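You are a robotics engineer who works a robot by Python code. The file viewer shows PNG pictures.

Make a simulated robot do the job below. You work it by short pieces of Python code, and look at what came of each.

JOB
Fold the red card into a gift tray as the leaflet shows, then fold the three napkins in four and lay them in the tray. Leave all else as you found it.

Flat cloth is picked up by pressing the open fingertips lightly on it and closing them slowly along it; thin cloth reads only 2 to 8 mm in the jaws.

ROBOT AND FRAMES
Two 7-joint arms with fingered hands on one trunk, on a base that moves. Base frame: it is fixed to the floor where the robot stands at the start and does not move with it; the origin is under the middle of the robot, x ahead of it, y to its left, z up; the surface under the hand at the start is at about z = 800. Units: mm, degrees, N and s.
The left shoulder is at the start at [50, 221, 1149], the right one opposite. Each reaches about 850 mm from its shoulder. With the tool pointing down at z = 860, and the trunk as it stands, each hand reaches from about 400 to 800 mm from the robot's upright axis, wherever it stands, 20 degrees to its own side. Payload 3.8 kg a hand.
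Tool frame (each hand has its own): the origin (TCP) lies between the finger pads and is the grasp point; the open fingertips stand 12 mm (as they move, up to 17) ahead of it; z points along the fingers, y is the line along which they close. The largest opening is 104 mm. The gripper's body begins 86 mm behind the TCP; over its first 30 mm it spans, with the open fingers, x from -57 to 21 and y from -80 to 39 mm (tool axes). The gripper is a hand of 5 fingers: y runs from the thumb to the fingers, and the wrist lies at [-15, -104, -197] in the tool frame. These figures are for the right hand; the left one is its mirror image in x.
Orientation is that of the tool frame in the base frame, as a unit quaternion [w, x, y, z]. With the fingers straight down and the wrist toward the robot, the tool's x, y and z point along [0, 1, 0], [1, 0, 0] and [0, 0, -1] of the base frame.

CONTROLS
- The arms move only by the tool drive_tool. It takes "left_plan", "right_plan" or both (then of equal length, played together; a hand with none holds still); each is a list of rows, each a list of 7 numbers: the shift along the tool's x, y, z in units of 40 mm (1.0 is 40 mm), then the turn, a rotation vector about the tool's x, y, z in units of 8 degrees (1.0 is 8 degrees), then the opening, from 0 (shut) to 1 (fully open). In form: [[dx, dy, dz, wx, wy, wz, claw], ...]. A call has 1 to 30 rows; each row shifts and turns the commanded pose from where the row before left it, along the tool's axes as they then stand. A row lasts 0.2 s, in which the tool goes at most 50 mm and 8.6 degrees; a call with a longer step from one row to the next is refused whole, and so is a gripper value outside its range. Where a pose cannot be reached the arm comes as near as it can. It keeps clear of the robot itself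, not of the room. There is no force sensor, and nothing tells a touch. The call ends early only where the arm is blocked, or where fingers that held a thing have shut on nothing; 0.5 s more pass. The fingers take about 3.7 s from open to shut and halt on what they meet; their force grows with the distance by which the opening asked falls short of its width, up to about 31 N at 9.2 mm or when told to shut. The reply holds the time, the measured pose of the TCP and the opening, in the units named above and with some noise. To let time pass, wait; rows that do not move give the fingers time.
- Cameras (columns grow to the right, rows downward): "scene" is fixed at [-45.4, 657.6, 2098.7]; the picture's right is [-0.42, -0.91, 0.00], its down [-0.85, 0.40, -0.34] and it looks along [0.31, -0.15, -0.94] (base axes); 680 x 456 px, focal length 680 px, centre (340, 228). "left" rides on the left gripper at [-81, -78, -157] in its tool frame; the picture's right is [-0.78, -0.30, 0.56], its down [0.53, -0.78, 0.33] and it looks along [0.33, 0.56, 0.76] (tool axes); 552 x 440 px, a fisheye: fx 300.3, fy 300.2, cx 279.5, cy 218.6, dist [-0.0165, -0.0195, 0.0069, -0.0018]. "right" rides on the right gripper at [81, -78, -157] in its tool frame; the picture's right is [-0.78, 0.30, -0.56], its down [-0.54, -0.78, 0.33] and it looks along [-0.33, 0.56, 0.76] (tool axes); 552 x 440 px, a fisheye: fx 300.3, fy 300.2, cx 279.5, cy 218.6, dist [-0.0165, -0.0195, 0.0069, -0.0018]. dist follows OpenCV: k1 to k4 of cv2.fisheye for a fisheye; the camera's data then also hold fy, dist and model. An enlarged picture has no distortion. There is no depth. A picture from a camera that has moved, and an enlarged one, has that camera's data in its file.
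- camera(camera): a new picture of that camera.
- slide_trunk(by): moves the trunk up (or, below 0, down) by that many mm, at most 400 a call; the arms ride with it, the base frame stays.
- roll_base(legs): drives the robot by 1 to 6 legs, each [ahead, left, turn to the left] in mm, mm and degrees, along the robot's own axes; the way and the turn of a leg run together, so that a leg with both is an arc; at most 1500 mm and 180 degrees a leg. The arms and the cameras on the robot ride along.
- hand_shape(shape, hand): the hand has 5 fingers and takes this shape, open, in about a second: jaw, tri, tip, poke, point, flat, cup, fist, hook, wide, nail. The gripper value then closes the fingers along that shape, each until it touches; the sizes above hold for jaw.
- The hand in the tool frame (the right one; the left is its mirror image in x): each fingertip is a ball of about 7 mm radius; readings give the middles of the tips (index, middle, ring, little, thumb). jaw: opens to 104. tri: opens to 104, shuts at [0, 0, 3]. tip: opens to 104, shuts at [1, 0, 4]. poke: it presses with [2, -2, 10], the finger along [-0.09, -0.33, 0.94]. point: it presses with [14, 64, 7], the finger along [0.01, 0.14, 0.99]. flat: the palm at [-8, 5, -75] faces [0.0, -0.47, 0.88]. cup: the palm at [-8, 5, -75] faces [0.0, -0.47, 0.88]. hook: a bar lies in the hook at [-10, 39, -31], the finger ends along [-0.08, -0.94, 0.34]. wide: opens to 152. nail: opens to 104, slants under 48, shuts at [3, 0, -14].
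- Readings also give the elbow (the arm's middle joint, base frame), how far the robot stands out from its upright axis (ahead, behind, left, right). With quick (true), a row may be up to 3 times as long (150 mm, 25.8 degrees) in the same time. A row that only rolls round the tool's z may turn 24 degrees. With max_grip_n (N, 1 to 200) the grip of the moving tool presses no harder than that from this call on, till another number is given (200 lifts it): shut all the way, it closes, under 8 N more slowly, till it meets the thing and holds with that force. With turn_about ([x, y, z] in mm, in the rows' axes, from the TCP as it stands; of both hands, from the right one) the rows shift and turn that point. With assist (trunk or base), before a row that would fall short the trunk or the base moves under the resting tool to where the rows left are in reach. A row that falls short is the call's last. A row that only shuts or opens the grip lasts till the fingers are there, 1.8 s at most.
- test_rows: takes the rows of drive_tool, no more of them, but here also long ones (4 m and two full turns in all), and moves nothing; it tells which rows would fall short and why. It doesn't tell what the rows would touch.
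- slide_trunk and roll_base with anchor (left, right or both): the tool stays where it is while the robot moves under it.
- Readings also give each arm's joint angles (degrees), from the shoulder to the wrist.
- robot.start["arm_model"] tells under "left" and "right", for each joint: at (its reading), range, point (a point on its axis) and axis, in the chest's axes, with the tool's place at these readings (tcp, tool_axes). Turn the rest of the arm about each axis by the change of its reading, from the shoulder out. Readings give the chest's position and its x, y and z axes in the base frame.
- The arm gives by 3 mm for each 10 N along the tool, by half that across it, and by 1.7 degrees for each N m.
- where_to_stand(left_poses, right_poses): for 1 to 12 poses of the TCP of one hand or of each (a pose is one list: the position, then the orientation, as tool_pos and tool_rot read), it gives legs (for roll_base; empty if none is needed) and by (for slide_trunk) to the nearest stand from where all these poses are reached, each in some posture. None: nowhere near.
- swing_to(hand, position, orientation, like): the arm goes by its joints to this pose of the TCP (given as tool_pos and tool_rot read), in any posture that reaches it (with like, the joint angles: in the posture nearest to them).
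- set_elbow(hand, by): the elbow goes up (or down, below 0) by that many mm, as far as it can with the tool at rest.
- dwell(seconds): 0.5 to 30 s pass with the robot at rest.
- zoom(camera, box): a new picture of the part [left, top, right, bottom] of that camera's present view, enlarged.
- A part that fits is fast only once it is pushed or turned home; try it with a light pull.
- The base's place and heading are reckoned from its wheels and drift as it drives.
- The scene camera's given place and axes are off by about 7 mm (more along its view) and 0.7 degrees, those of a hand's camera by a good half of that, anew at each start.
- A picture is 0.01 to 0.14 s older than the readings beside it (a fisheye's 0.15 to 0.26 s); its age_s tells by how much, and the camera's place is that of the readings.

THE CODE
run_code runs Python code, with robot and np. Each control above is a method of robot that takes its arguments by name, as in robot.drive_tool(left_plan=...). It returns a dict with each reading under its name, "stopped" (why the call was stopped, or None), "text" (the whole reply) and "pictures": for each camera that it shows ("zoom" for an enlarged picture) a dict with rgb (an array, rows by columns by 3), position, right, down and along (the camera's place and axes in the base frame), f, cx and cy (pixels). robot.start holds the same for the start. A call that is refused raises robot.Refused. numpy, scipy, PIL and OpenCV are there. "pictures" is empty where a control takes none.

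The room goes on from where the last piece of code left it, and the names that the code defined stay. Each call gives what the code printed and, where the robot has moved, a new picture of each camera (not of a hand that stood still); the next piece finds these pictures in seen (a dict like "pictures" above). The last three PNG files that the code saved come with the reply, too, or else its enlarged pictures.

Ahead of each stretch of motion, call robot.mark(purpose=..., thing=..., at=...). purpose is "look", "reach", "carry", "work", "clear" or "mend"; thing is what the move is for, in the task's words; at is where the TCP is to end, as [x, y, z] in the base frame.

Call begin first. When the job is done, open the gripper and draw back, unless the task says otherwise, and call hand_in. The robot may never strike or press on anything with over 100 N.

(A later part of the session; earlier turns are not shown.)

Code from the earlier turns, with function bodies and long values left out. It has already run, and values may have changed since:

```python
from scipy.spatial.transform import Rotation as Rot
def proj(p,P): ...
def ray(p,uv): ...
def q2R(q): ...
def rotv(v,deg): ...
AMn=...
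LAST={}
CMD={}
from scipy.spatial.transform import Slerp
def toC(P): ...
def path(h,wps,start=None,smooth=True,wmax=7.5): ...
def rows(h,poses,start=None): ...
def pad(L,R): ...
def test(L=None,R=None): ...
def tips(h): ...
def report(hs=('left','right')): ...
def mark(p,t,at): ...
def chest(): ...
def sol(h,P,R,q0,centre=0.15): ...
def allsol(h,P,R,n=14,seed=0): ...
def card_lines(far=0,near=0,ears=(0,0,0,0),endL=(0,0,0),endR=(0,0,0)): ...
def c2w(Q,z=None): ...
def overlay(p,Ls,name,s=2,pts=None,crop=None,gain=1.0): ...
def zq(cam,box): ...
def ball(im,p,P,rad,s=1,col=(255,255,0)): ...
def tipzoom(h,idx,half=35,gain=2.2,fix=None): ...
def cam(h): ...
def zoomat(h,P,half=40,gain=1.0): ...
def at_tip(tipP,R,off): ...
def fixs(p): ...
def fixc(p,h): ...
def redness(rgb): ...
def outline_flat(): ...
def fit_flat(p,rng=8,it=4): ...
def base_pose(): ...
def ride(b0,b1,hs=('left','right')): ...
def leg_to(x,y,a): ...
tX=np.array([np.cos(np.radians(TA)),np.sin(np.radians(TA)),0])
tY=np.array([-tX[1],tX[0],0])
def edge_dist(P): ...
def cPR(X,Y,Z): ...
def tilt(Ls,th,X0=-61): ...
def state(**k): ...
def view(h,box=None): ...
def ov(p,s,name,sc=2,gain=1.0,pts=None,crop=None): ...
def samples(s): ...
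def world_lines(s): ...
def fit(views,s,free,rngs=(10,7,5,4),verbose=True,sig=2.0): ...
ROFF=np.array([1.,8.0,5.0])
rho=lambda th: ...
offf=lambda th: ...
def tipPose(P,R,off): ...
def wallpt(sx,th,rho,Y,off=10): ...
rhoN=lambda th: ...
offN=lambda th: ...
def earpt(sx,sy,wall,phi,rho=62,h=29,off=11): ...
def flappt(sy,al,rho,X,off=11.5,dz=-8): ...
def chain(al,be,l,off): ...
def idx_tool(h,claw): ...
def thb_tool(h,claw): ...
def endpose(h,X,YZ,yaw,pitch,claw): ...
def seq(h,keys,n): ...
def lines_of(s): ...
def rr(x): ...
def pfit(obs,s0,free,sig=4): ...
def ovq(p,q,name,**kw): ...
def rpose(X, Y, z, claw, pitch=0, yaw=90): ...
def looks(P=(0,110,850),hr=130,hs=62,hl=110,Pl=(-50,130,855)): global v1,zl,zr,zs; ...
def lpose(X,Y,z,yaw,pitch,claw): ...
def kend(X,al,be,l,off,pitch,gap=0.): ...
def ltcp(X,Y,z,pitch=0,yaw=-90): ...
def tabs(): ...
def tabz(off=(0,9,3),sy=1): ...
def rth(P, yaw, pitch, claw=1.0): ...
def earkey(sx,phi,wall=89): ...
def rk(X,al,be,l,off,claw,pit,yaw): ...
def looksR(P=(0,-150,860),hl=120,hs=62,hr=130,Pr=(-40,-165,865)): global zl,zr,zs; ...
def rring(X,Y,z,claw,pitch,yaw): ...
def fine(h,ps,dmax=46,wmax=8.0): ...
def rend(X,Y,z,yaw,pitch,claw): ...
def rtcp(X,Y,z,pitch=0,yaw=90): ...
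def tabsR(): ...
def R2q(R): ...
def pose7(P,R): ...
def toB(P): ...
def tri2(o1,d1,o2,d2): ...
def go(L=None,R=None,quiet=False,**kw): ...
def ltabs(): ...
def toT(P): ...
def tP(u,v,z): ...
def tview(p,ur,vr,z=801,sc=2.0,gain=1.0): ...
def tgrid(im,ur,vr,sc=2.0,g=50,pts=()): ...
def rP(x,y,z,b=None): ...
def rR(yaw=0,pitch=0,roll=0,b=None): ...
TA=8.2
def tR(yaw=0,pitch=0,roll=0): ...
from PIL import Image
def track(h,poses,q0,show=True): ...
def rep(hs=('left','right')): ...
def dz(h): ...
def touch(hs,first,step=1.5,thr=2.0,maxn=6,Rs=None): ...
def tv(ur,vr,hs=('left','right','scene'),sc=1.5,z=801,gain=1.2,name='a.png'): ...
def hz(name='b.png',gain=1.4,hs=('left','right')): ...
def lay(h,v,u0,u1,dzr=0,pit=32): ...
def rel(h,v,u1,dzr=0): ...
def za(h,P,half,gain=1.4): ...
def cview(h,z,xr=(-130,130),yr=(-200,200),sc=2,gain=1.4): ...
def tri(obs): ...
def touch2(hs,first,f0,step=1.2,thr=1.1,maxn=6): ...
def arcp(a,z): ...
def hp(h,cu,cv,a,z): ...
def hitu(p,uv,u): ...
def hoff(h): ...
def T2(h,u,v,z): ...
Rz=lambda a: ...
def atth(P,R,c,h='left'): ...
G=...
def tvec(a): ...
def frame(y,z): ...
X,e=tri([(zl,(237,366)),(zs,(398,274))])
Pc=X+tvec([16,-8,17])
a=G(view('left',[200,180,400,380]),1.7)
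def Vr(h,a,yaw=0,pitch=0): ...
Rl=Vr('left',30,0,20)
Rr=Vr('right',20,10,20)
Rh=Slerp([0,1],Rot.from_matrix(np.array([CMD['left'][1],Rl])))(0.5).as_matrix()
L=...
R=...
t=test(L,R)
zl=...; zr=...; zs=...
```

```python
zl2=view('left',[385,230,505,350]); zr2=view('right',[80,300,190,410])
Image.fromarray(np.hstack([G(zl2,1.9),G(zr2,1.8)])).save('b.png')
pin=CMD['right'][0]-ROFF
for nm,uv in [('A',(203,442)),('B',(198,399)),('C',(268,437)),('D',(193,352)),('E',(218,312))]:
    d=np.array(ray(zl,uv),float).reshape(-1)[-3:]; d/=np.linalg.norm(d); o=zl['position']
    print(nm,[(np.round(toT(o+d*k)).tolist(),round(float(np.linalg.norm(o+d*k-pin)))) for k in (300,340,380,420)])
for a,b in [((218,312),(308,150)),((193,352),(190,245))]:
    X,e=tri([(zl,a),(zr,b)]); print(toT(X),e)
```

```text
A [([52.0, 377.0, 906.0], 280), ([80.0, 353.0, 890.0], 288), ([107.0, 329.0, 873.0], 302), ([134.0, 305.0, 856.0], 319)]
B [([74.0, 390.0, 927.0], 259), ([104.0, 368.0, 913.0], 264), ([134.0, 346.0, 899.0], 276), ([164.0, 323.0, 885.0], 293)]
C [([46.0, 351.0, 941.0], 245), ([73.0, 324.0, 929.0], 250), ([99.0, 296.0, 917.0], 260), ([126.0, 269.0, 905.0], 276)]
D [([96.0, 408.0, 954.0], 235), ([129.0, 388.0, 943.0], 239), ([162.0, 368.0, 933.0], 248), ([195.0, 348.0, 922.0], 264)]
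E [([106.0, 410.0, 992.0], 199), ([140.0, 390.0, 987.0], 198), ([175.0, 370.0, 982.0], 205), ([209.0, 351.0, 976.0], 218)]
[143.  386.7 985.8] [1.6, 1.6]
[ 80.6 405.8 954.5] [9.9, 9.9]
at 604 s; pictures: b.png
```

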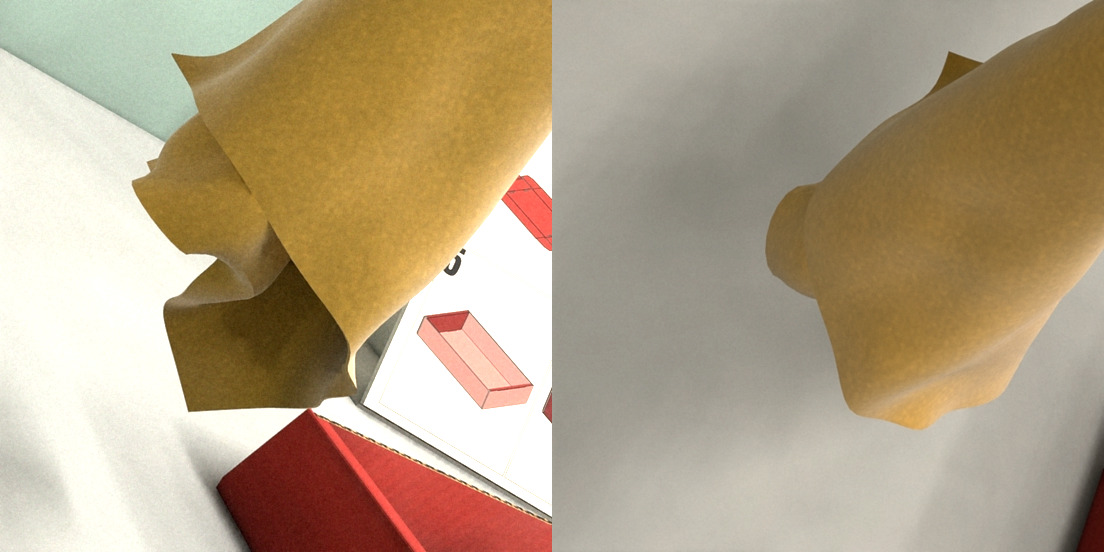

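```python
R=path('right',[(T2('right',100,330,1190),tR(95,15),0,10)])
L=path('left',[(tP(-10,480,895),frame([0.707,0.707,0.1],[0.683,-0.683,-0.15]),0.4,22,len(R))])
t=test(L,R)
if 'fall short' not in t['text']:
    go(L,R,quiet=True); robot.dwell(seconds=1.0); rep()
    zl=view('left',[300,150,520,370]); zs=view('scene',[50,310,170,410])
    Image.fromarray(np.hstack([G(zl,1.8),G(view('right',[80,240,260,420]),1.7)])).save('b.png'); Image.fromarray(G(zs,1.3)).save('c.png')
```

```text
test 11 rows: every row is in reach
left fingertips at the last pose, as now bent (base frame): [[182.0, 1091.0, 906.0], [181.0, 1094.0, 888.0], [111.0, 1104.0, 878.0], [105.0, 1109.0, 868.0], [146.0, 1049.0, 892.0]]
right fingertips at the last pose, as now bent (base frame): [[281.0, 957.0, 1193.0], [298.0, 958.0, 1193.0], [321.0, 933.0, 1256.0], [333.0, 933.0, 1260.0], [290.0, 945.0, 1192.0]]
left T [ -9.4 480.1 895.2] meas-cmd [0.6 0.1 0.2] rot 0.2 grip 40.6 tips z [905.7, 888.6, 878.4, 867.7, 891.9] q [-24, 13, -21, 116, -90, -16, 172]
right T [ 101.7  338.3 1193.4] meas-cmd [-0.3  0.2 -1.1] rot 0.2 grip 6.3 tips z [1192.3, 1192.8, 1255.6, 1260.0, 1192.0] q [78, 18, -28, 65, 94, -102, -50]
at 608 s; pictures: scene, right, left, b.png, c.png
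```

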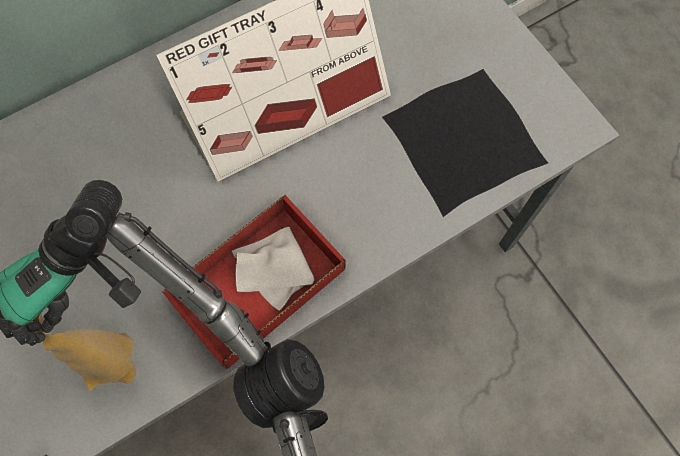

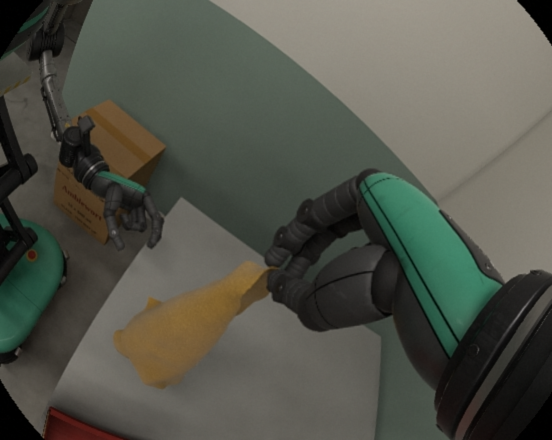

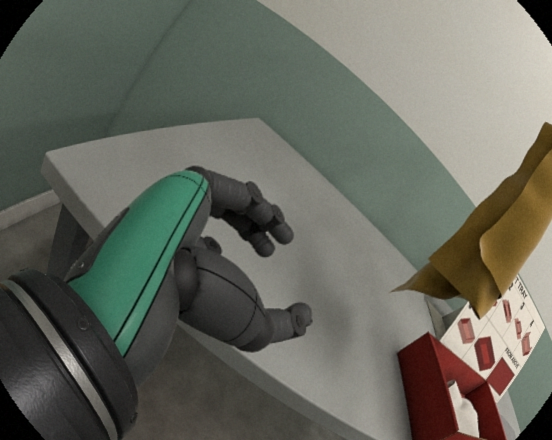

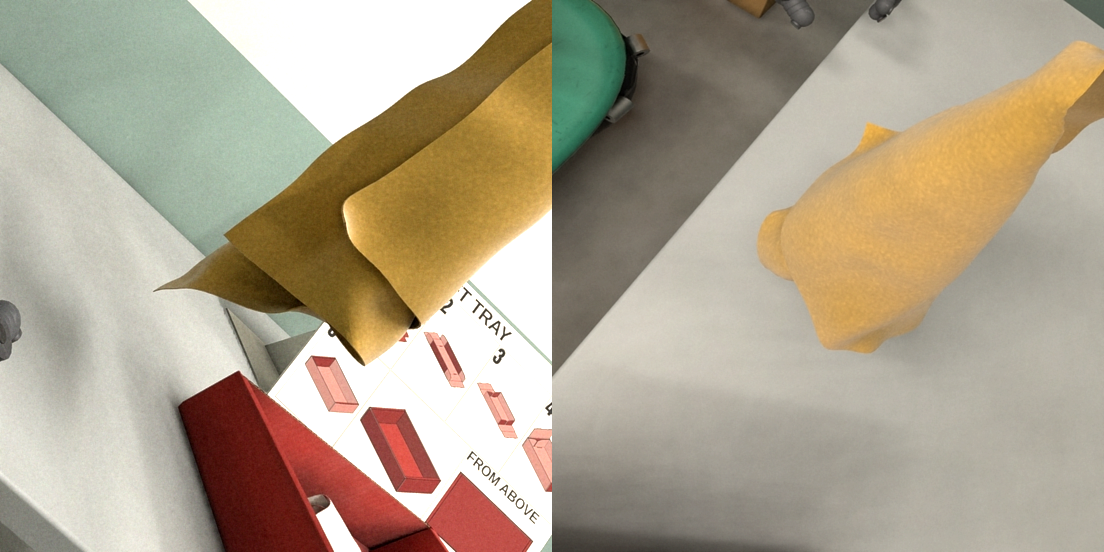

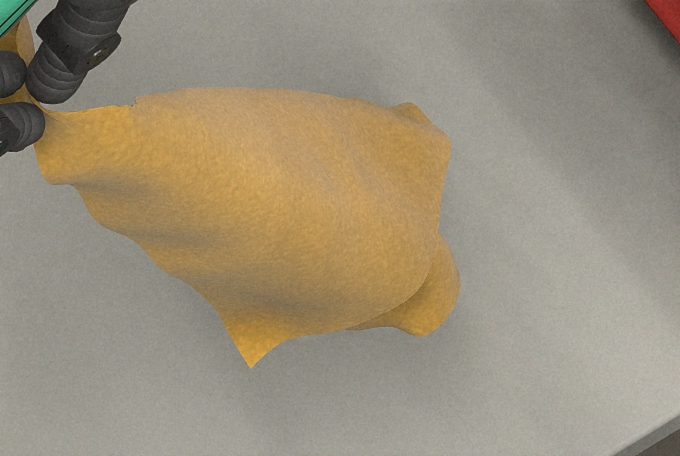

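```python
import inspect
pl=view('left'); pr=view('right'); ps=view('scene')
def up(im,s): return np.array(Image.fromarray(im).resize((int(im.shape[1]*s),int(im.shape[0]*s)),Image.BICUBIC))
Image.fromarray(np.hstack([up(G(pl,1.3),1.5),up(G(pr,1.3),1.5)])).save('a.png') if isinstance(G(pl,1.3),np.ndarray) else print(type(G(pl,1.3)))
Image.fromarray(up(ps['rgb'],2)).save('b.png')
rep()
print(toT(pl['position']),toT(pr['position']),toT(ps['position']))
```

```text
left T [ -9.4 480.1 895.2] meas-cmd [0.6 0.1 0.2] rot 0.2 grip 40.6 tips z [905.7, 888.6, 878.4, 867.7, 891.9] q [-24, 13, -21, 116, -90, -16, 172]
right T [ 101.7  338.3 1193.4] meas-cmd [-0.3  0.2 -1.1] rot 0.2 grip 6.3 tips z [1192.3, 1192.8, 1255.6, 1260.0, 1192.0] q [78, 18, -28, 65, 94, -102, -50]
[-171.9  523.3  992.2] [  25.1  208.2 1319.6] [-269.8   91.7 2096.2]
at 609 s; pictures: a.png, b.png
```

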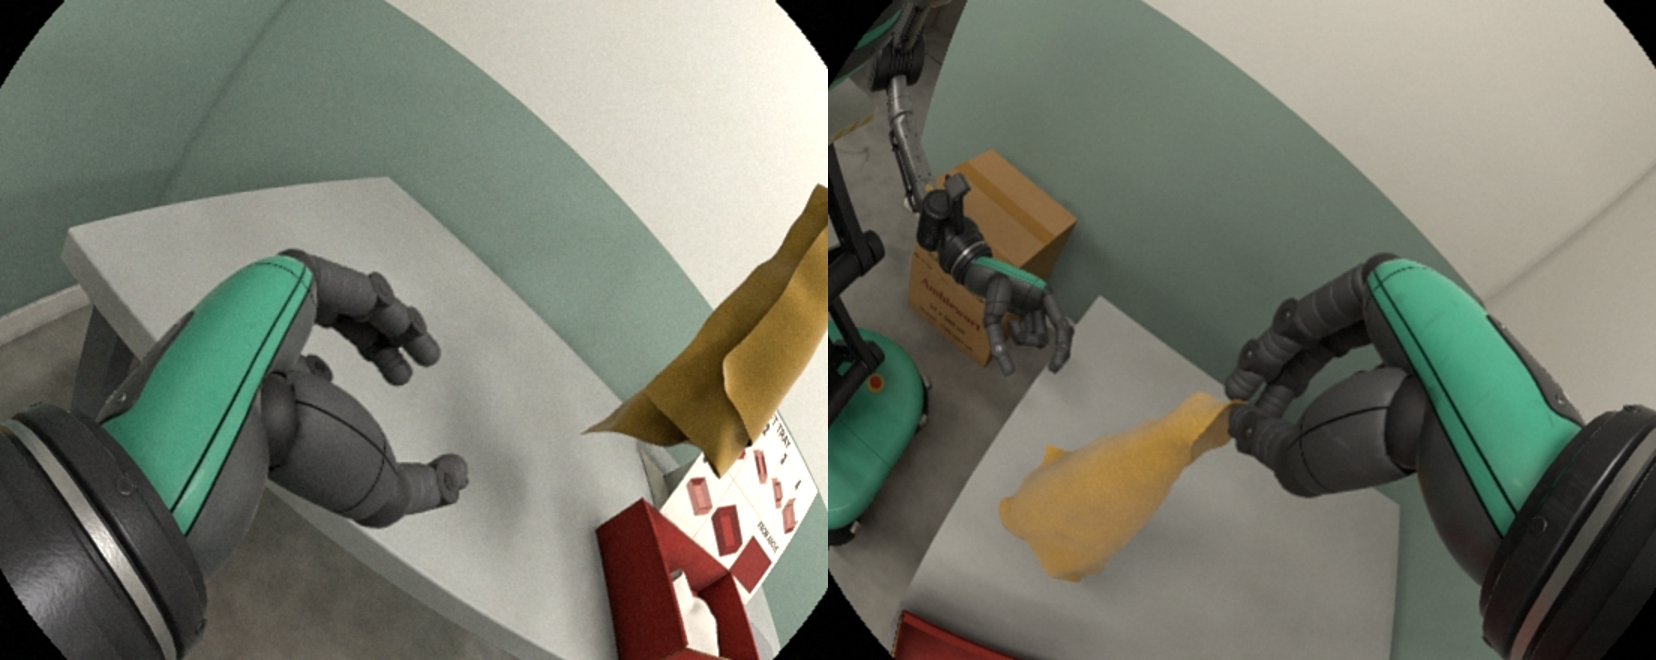

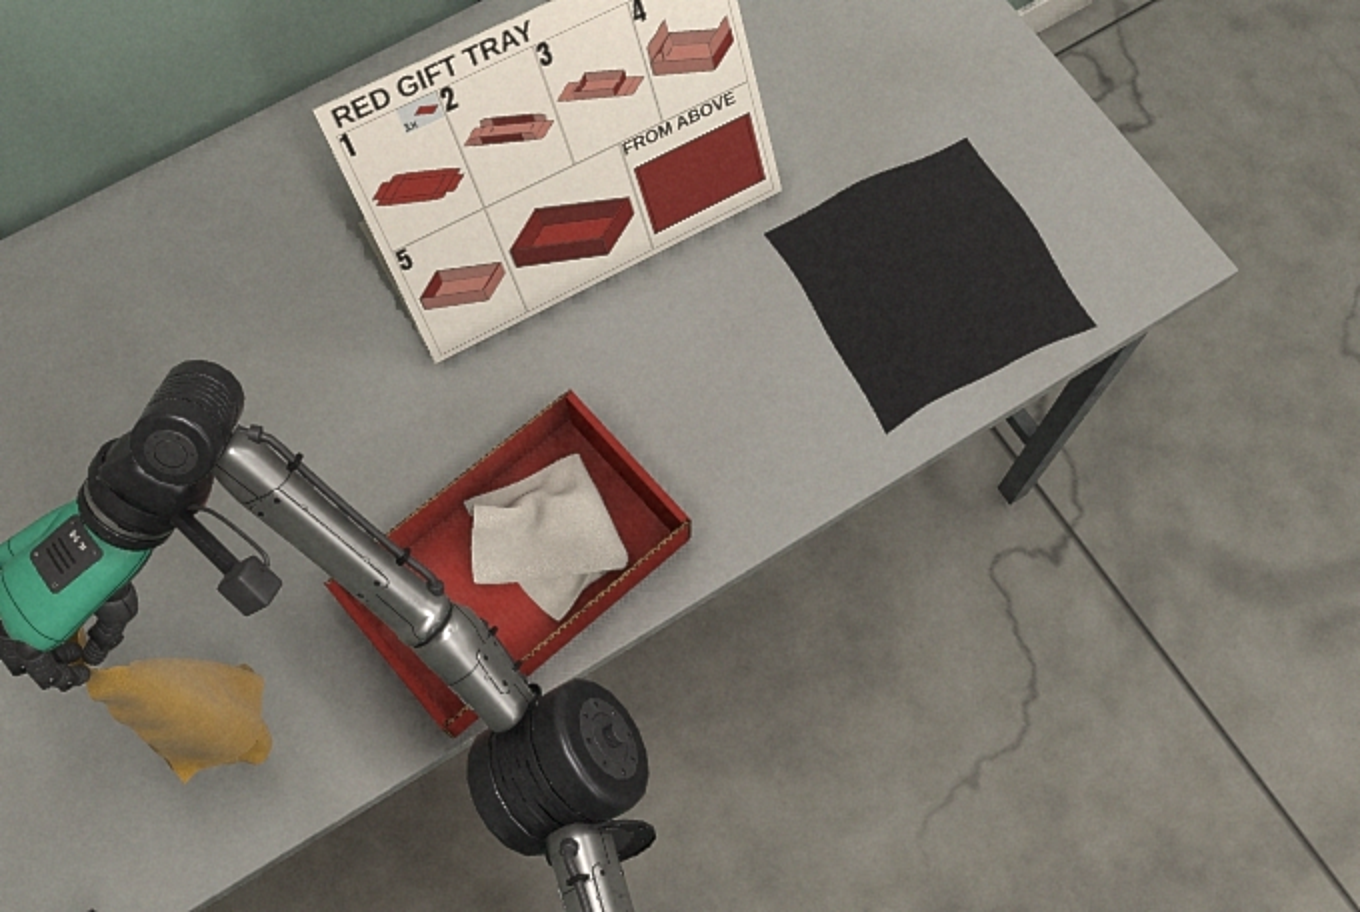

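```python
zl=view('left',[360,130,552,340]); zr=view('right',[90,230,290,430]); zs=view('scene',[20,300,170,400])
for z in (zl,zr,zs): print(z['rgb'].shape)
Image.fromarray(up(G(zl,1.5),1.8)).save('a.png'); Image.fromarray(up(G(zr,1.2),1.8)).save('b.png'); Image.fromarray(up(G(zs,1.3),1.5)).save('c.png')
```

```text
(552, 552, 3)
(552, 552, 3)
(456, 680, 3)
at 609 s; pictures: a.png, b.png, c.png
```

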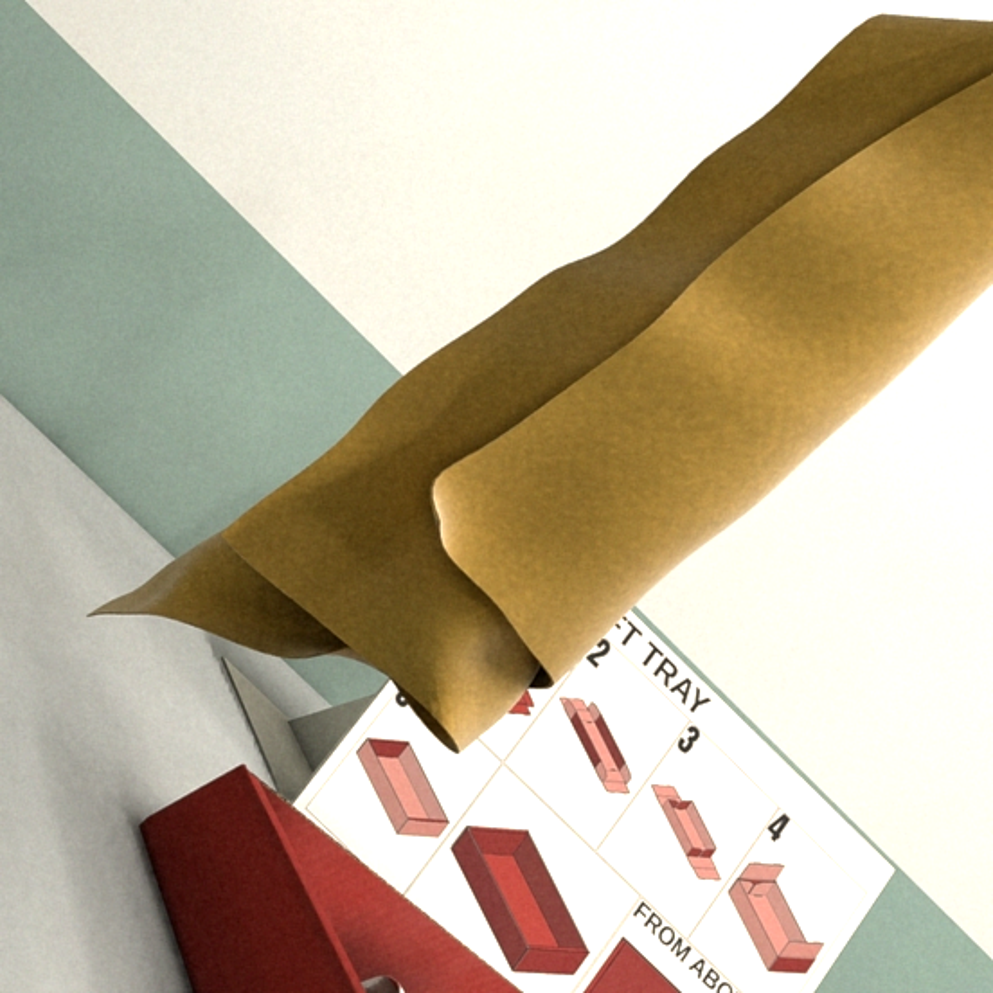

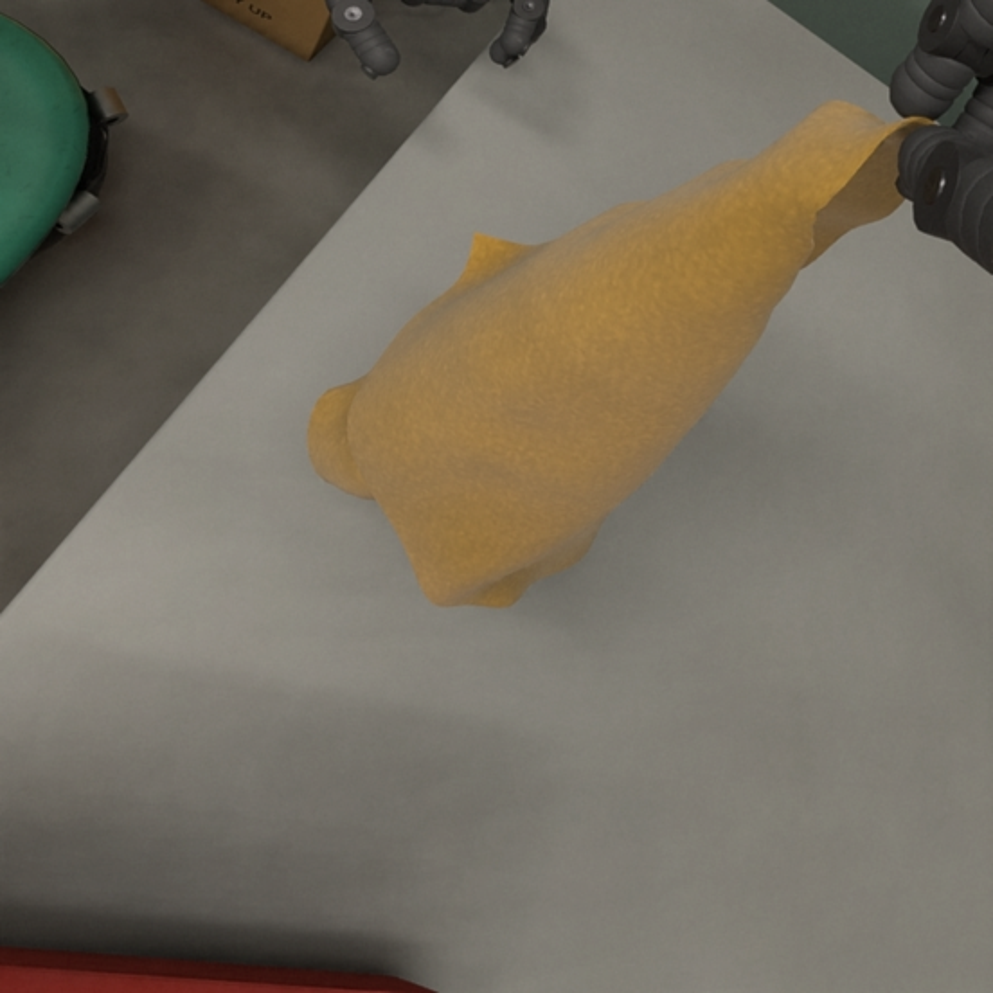

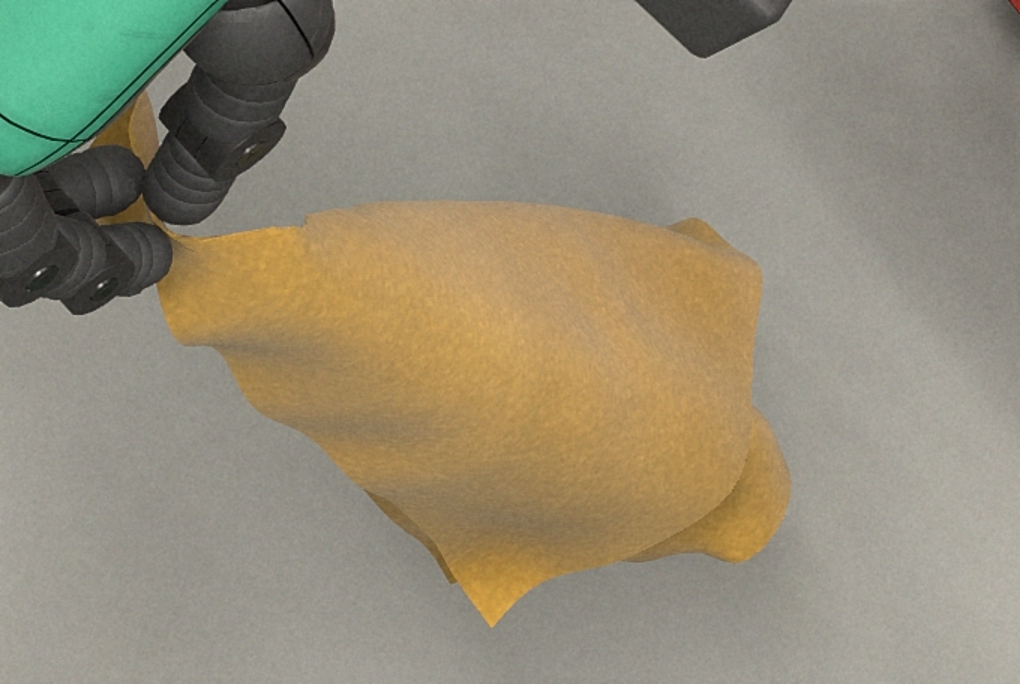

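```python
def d(p,s): return (p[0]/s,p[1]/s)
A,e=tri([(zs,d((492,626),1.5)),(zr,d((475,236),1.8))]); print('A s+r',toT(A),e, proj(zl,A)*1.8)
A,e=tri([(zs,d((492,626),1.5)),(zr,d((475,236),1.8)),(zl,d((435,490),1.8))]); print('A 3',toT(A),e)
A2,e=tri([(zr,d((475,236),1.8)),(zl,d((435,490),1.8))]); print('A l+r',toT(A2),e)
B,e=tri([(zs,d((450,582),1.5)),(zl,d((222,533),1.8))]); print('B',toT(B),e)
# rays of the bottom corner
dd=ray(zl,d((88,615),1.8))
for t in range(300,420,15): 
    P=zl['position']+dd*t; print(t,toT(P),round(np.linalg.norm(P-(CMD['right'][0]-ROFF))))
# epipolar curves: points on edges of corner A in the left picture, projected to the scene and right pictures
from PIL import ImageDraw
imS=Image.fromarray(up(G(zs,1.3),1.5)); imR=Image.fromarray(up(G(zr,1.2),1.8)); dS=ImageDraw.Draw(imS); dR=ImageDraw.Draw(imR)
for uv,c in [((445,468),'red'),((432,495),'blue'),((443,545),'green'),((500,610),'cyan'),((552,682),'magenta'),((520,425),'white'),((668,310),'black'),((458,750),'orange')]:
    dd=ray(zl,d(uv,1.8)); Ps=zl['position']+np.outer(np.linspace(200,420,40),dd)
    dS.line([tuple(x) for x in proj(zs,Ps)*1.5],fill=c); dR.line([tuple(x) for x in proj(zr,Ps)*1.8],fill=c)
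imS.save('a.png'); imR.save('b.png')
```

```text
A s+r [ 44.8 356.  999.5] [0.0, 0.0] [[440.51175238 538.68767336]]
A 3 [  46.4  358.1 1003.9] [4.0, 4.2, 8.2]
A l+r [  47.8  359.4 1004.7] [6.2, 6.2]
B [ 73.2 372.3 957.1] [2.2, 2.2]
300 [ 75.5 376.3 907.5] 287
315 [ 87.8 368.9 903.2] 289
330 [100.2 361.6 899. ] 292
345 [112.6 354.2 894.7] 296
360 [124.9 346.9 890.5] 300
375 [137.3 339.5 886.3] 306
390 [149.7 332.2 882. ] 311
405 [162.  324.8 877.8] 318
at 609 s; pictures: a.png, b.png
```

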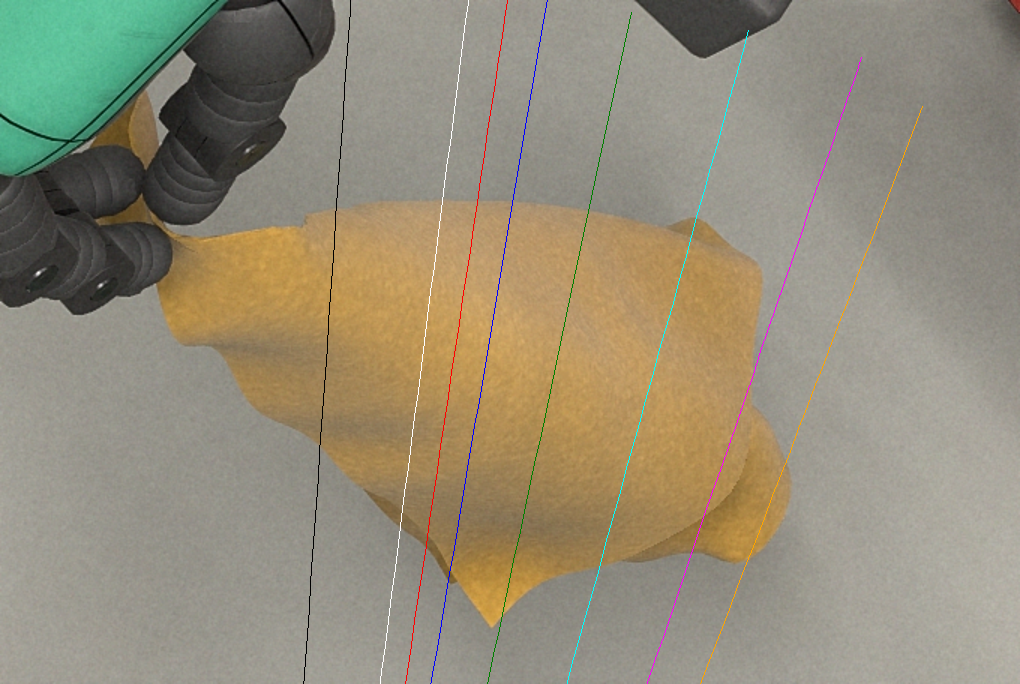

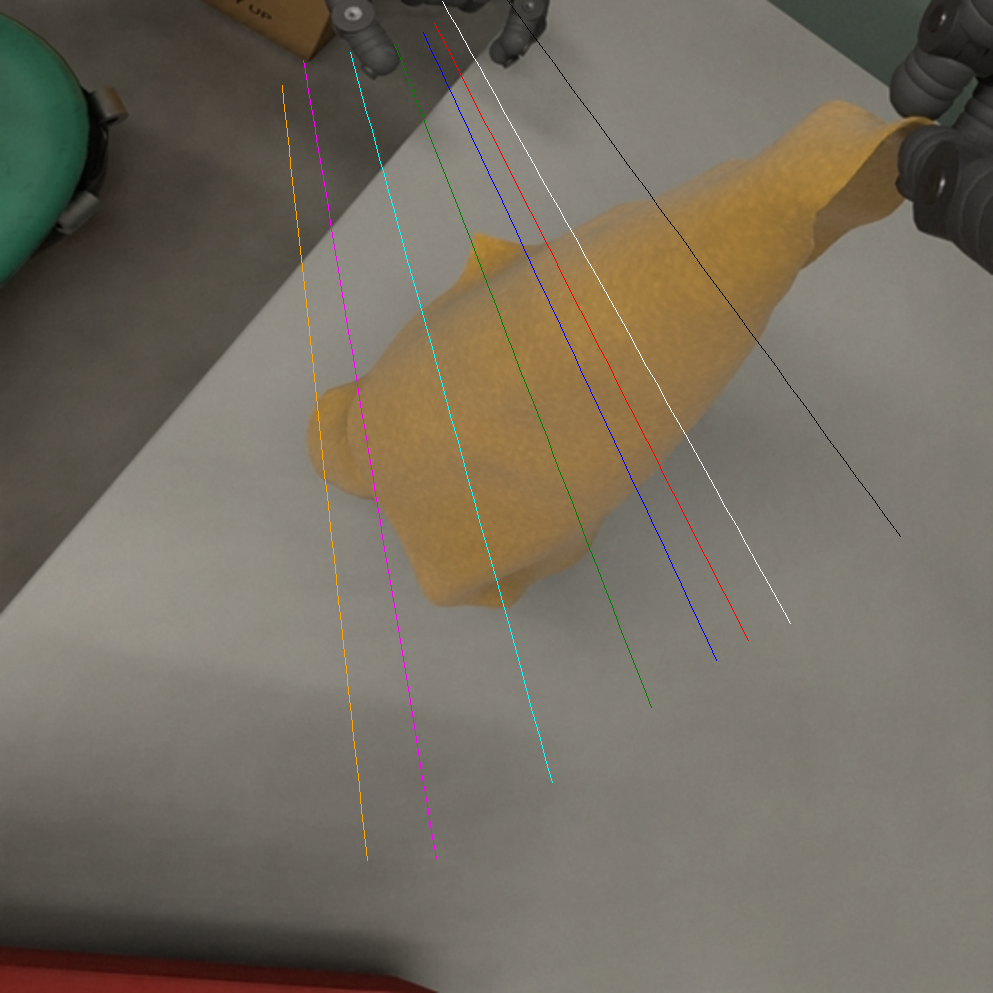

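```python
for l,s in [((440,539),(492,626)),((432,495),(450,568)),((445,468),(430,535)),((520,425),(402,515)),((668,310),(321,447)),((470,578),(545,578)),((500,610),(600,565)),((552,682),(700,520))]:
    X,e=tri([(zl,d(l,1.8)),(zs,d(s,1.5))]); print(l,toT(X),e, np.round(proj(zr,X)*1.8))
print(ROFF, TA)
print(LAST['left_fingertips'])
print(AMn['left']['rg'])
```

```text
(440, 539) [ 44.8 356.  999.4] [0.0, 0.0] [[475. 236.]]
(432, 495) [  60.   357.  1006.3] [0.1, 0.1] [[525. 250.]]
(445, 468) [  67.3  356.2 1013.7] [0.3, 0.3] [[552. 256.]]
(520, 425) [  68.3  354.6 1033.9] [0.0, 0.0] [[576. 240.]]
(668, 310) [  77.5  352.9 1076.8] [0.1, 0.1] [[659. 208.]]
(470, 578) [ 47.9 340.4 998.3] [1.0, 1.0] [[454. 284.]]
(500, 610) [ 44.7 329.2 997.5] [0.0, 0.0] [[422. 311.]]
(552, 682) [ 42.4 305.3 994.1] [0.3, 0.3] [[359. 386.]]
[1. 8. 5.] 8.2
[[-8.7, 28.1, 4.4], [8.7, 27.5, 4.2], [25.3, -7.2, -55.9], [37.0, -9.0, -62.0], [0.2, -27.6, 2.8]]
[[ -66.  170.]
 [ -23.  147.]
 [-147.  147.]
 [   2.  144.]
 [-164.  164.]
 [-115.  115.]
 [-172.  172.]]
at 609 s; pictures: none, as the robot has not moved
```

```python
X,e=tri([(zl,d((458,750),1.8)),(zs,d((748,560),1.5))]); print(toT(X),e)
RA=frame([-0.3,0.1,0.95],[0.7,-0.7,0.1])
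PA=tP(55,346,1002)
pre=PA-RA[:,2]*55
L=path('left',[(pre,RA,0.2,14)])
test(L)
q=np.array(LAST['left_joint angles'])
for P,R,c in L[::2]+[L[-1],(PA,RA,0)]:
    q,e,m,el=sol('left',P,R,q); print(np.round(q).astype(int),round(e,1),'elbow',toT(el),'wrist',toT(P+R@np.array([15,-104,-197])),'cam',toT(P+R@np.array([-81,-78,-157])))
```

```text
[ 36.1 305.5 965.2] [0.0, 0.0]
test 13 rows: left hand would fall short: row 1, 2, 3, 4, 5, 6, 7, 8, 9, 10, 11, 12, 13 (row 1: joint 7 at its end (1 is at the shoulder); short by 10.0 mm and 7.0 degrees; another posture of the arm reaches the last pose; with assist the robot looks for a place from which the rows are in reach)
left fingertips at the last pose, as now bent (base frame): [[194.0, 971.0, 1023.0], [205.0, 985.0, 1025.0], [172.0, 1036.0, 987.0], [174.0, 1049.0, 988.0], [208.0, 982.0, 969.0]]
[-11  31 -39 113 -89 -37 172] 13.3 elbow [-455.2  760.7  966.5] wrist [-220.   541.8  892.5] cam [-179.   507.6  985.4]
[ 10  41 -63 109 -90 -57 172] 14.3 elbow [-372.1  797.6  988.4] wrist [-210.4  532.5  877.7] cam [-188.1  483.6  970.5]
[ 26  42 -80 104 -93 -68 172] 8.2 elbow [-317.6  799.5 1005.7] wrist [-195.   527.7  865.8] cam [-190.9  464.7  952.5]
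[ 34  40 -87 100 -98 -73 172] 0.0 elbow [-288.1  792.8 1015.3] wrist [-174.6  526.7  858.5] cam [-187.   451.1  933.6]
[  42   39  -94   96 -103  -76  166] 0.0 elbow [-260.6  786.7 1029. ] wrist [-150.   528.6  857.2] cam [-176.2  442.8  915.9]
[  49   37  -99   93 -108  -77  160] 0.0 elbow [-237.   781.6 1045.2] wrist [-122.7  532.5  862.9] cam [-159.2  439.4  901.5]
[  56   36 -104   91 -113  -76  154] 0.0 elbow [-216.   778.  1064.8] wrist [-94.1 537.2 876.4] cam [-136.6  440.1  892.3]
[  56   36 -104   91 -113  -76  154] 0.0 elbow [-215.9  777.9 1064.9] wrist [-94.1 537.2 876.4] cam [-136.6  440.1  892.3]
[  59   27 -103   81 -110  -74  157] 0.0 elbow [-191.9  737.3 1062.7] wrist [-55.4 498.5 881.9] cam [-97.9 401.4 897.8]
at 609 s; pictures: scene
```

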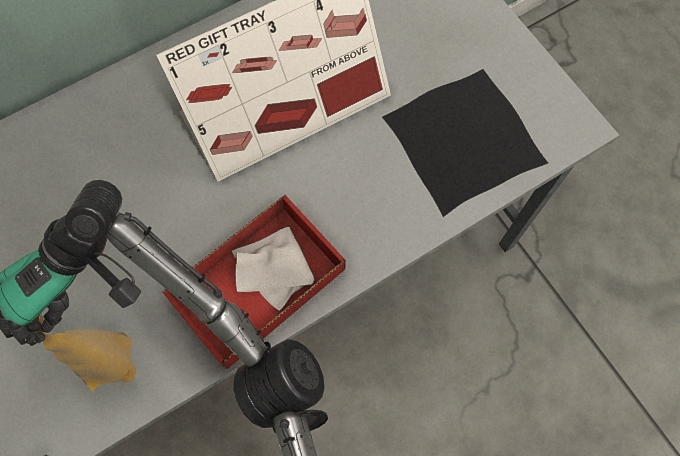

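```python
q0=np.array(LAST['left_joint angles'])
for y,z in [([0.55,0.1,-0.83],[0.62,-0.75,0.15]),([0.7,0.3,-0.65],[0.55,-0.83,0.1]),([0.4,0,-0.9],[0.7,-0.7,0.2])]:
    RA=frame(y,z); pre=PA-RA[:,2]*55
    L=path('left',[(pre,RA,0.2,14),(PA,RA,0.2,20)])
    print('y',np.round([RA[:,1]@tX,RA[:,1]@tY,RA[2,1]],2))
    test(L); q=q0
    for P,R,c in L[::3]+[L[-1]]:
        q,e,m,el=sol('left',P,R,q); print(np.round(q).astype(int),round(e,1),'elbow',toT(el),'wrist',toT(P+R@np.array([15,-104,-197])),'cam',toT(P+R@np.array([-81,-78,-157])))
```

```text
y [ 0.46  0.21 -0.86]
test 13 rows: every row is in reach
left fingertips at the last pose, as now bent (base frame): [[265.0, 960.0, 982.0], [255.0, 948.0, 974.0], [188.0, 967.0, 987.0], [177.0, 962.0, 981.0], [235.0, 939.0, 1026.0]]
[-28  -2 -14 120 -28  -5 106] 0.0 elbow [-542.3  610.6  961.9] wrist [-221.7  544.5  922.6] cam [-165.6  526.  1012.1]
[-25   2 -19 128 -11 -24 109] 0.0 elbow [-526.2  624.5  953.9] wrist [-210.7  532.8  980.5] cam [-137.6  537.6 1058.7]
[-18   0 -21 130   0 -40 118] 0.0 elbow [-494.7  615.7  942.7] wrist [-189.5  520.3 1022.3] cam [-102.1  543.3 1080.1]
[-11  -4 -22 128   9 -50 129] 0.0 elbow [-458.9  595.7  935.9] wrist [-161.3  506.8 1045.8] cam [ -64.2  540.6 1076.2]
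[ -2  -8 -26 119   3 -51 135] 0.0 elbow [-413.3  575.1  934.8] wrist [-126.7  464.9 1054.2] cam [ -29.6  498.7 1084.6]
[ -2  -8 -26 119   3 -51 135] 0.0 elbow [-413.3  575.1  934.8] wrist [-126.7  464.9 1054.2] cam [ -29.6  498.7 1084.6]
y [ 0.66  0.36 -0.66]
test 13 rows: every row is in reach
left fingertips at the last pose, as now bent (base frame): [[269.0, 963.0, 990.0], [261.0, 954.0, 977.0], [193.0, 975.0, 982.0], [183.0, 973.0, 973.0], [230.0, 934.0, 1021.0]]
[-28  -1 -14 119 -29  -4 105] 0.0 elbow [-541.6  613.6  961.3] wrist [-221.   547.6  921.7] cam [-166.8  526.1 1011.7]
[-24   4 -18 127 -11 -21 104] 0.0 elbow [-523.3  635.8  952.8] wrist [-208.6  540.6  976.1] cam [-142.3  534.8 1060.2]
[-17   3 -21 129  -1 -34 109] 0.0 elbow [-490.9  632.9  941.5] wrist [-187.1  527.9 1014.3] cam [-109.2  535.2 1087.6]
[-10   1 -22 126   7 -42 117] 0.0 elbow [-454.6  619.6  933.6] wrist [-160.   511.2 1034. ] cam [ -71.8  528.5 1092.6]
[ -2  -3 -27 118  -1 -43 123] 0.0 elbow [-412.7  595.8  931.9] wrist [-129.8  465.6 1039.5] cam [ -41.6  482.8 1098.1]
[ -2  -3 -27 118  -1 -43 123] 0.0 elbow [-412.7  595.8  931.9] wrist [-129.8  465.6 1039.5] cam [ -41.6  482.8 1098.1]
y [ 0.34  0.07 -0.94]
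test 14 rows: every row is in reach
left fingertips at the last pose, as now bent (base frame): [[262.0, 957.0, 979.0], [252.0, 943.0, 973.0], [185.0, 961.0, 990.0], [174.0, 955.0, 986.0], [238.0, 944.0, 1028.0]]
[-29  -2 -14 119 -28  -5 106] 0.0 elbow [-542.9  606.9  962.4] wrist [-222.2  543.3  920.1] cam [-165.8  525.9 1009.6]
[-26   0 -18 127 -12 -23 110] 0.0 elbow [-532.2  615.7  956.8] wrist [-214.4  529.8  972.8] cam [-140.3  539.1 1049.8]
[-21  -2 -21 130  -2 -38 121] 0.0 elbow [-507.9  606.6  947.5] wrist [-197.4  518.  1013.5] cam [-109.3  547.9 1066.8]
[-15  -6 -21 129   8 -49 133] 0.0 elbow [-477.6  585.7  940.9] wrist [-173.5  506.6 1040. ] cam [ -77.1  548.1 1062. ]
[ -7 -10 -24 123   7 -53 140] 0.0 elbow [-437.5  565.4  938. ] wrist [-141.6  478.1 1053.5] cam [ -44.   521.1 1064.1]
[ -3 -11 -24 119   6 -53 142] 0.0 elbow [-418.9  559.1  938.2] wrist [-126.3  464.5 1056.3] cam [ -28.6  507.5 1067. ]
at 609 s; pictures: scene
```

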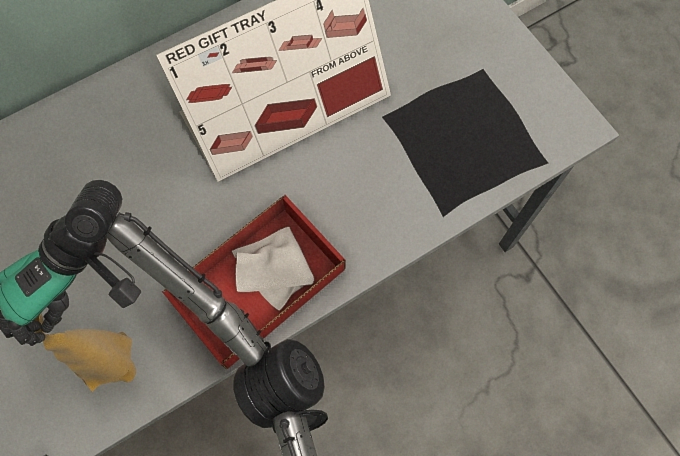

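```python
RA=frame([0.55,0.1,-0.83],[0.62,-0.75,0.15]); pre=PA-RA[:,2]*45
mark('mend','yellow napkin, free corner',PA)
r=go(path('left',[(pre,RA,0.2,14)]),quiet=True); rep(('left',))
zl=view('left',[240,170,420,350]); zr=view('right',[110,200,270,360]); zs=view('scene',[0,320,150,420])
Image.fromarray(np.hstack([up(G(zl,1.5),1.4),up(G(zr,1.3),1.4)])).save('a.png'); Image.fromarray(up(G(zs,1.3),1.5)).save('c.png')
```

```text
left T [ 27.6 379.7 995. ] meas-cmd [ 1.  -0.4 -0.1] rot 0.2 grip 20.3 tips z [986.2, 976.3, 980.4, 975.3, 1008.6] q [-2, 11, -30, 126, 5, -49, 151]
at 612 s; pictures: scene, left, a.png, c.png
```

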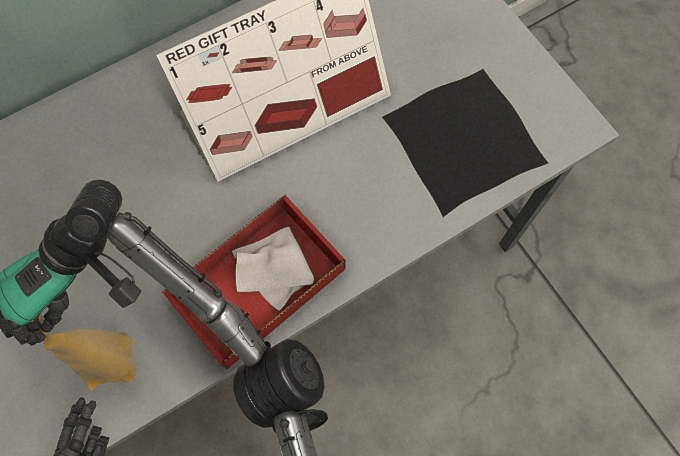

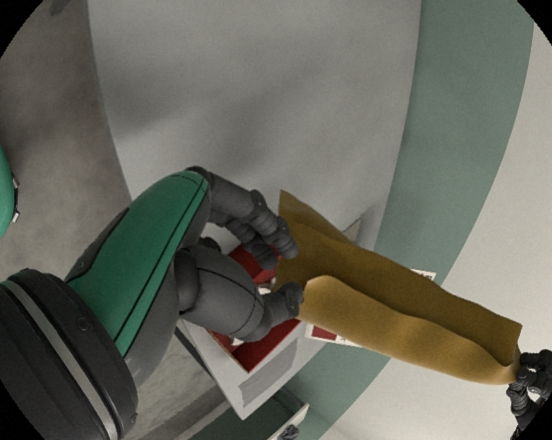

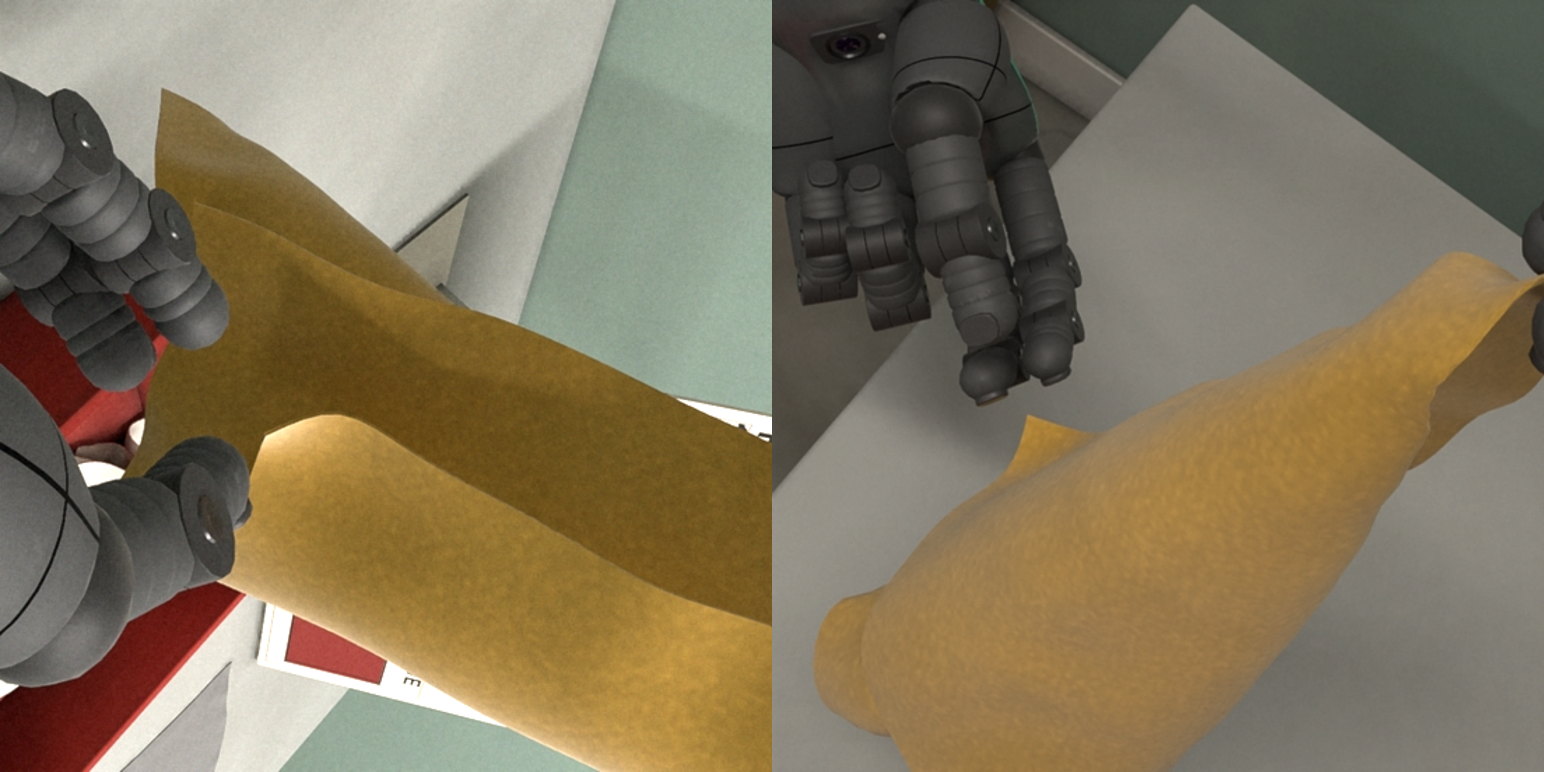

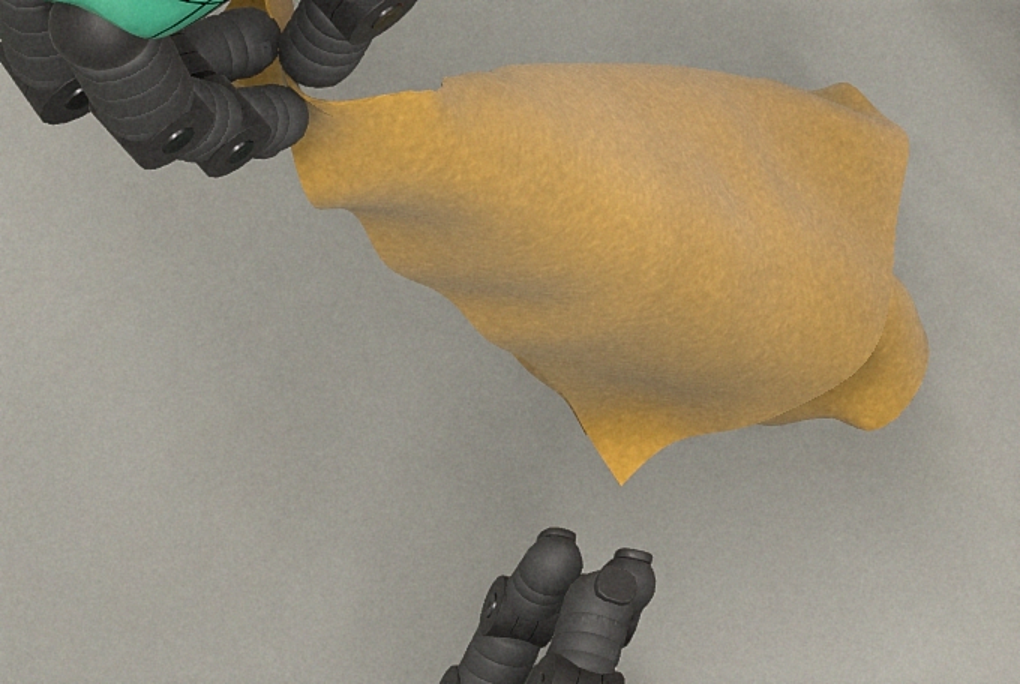

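```python
X,e=tri([(zl,d((265,436),1.4)),(zr,d((1028-773,416),1.4)),(zs,d((622,486),1.5))]); print(toT(X),e)
Pm=np.array(LAST['left_tool_pos']); Rm=q2R(LAST['left_tool_rot'])
print('tool',np.round(Rm.T@(X-Pm),1))
X2,e=tri([(zl,d((265,436),1.4)),(zr,d((1028-773,416),1.4))]); print(toT(X2),e,np.round(Rm.T@(X2-Pm),1))
T=tips('left'); print(np.round(proj(zr,T)*1.4+[773,0]), np.round(proj(zs,T)*1.5), np.round(proj(zl,T)*1.4))
```

```text
[  46.4  357.2 1000. ] [0.6, 0.5, 0.5]
tool [-0.2 -0.4 29.7]
[  46.4  357.6 1000.1] [0.5, 0.5] [-0.5 -0.4 29.4]
[[1062.  349.]
 [ 995.  369.]
 [ 880.  178.]
 [ 831.  170.]
 [ 994.  306.]] [[533. 569.]
 [609. 593.]
 [593. 886.]
 [634. 926.]
 [584. 618.]] [[ 203.  307.]
 [ 120.  351.]
 [-174.  464.]
 [-267.  509.]
 [ 210.  496.]]
at 612 s; pictures: none, as the robot has not moved
```

```python
Pg=pre+RA[:,2]*47
mark('mend','yellow napkin, free corner',Pg)
r=go(path('left',[(Pg,RA,0.18,12,4),(Pg,RA,0.0,10,5),(Pg,RA,0.0,10,2)]),quiet=True,max_grip_n=15); rep(('left',)); print(r['stopped'])
zl=view('left',[220,190,380,350]); zr=view('right',[110,200,270,360]); zs=view('scene',[0,320,150,420])
Image.fromarray(np.hstack([up(G(zl,1.5),1.4),up(G(zr,1.3),1.4)])).save('a.png'); Image.fromarray(up(G(zs,1.3),1.5)).save('c.png')
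```

```text
left T [  57.2  344.4 1002.6] meas-cmd [0.9 0.  0.3] rot 0.2 grip 4.2 tips z [999.5, 994.6, 984.8, 979.2, 1004.5] q [5, 4, -32, 118, 2, -51, 150]
None
at 615 s; pictures: scene, left, a.png, c.png
```

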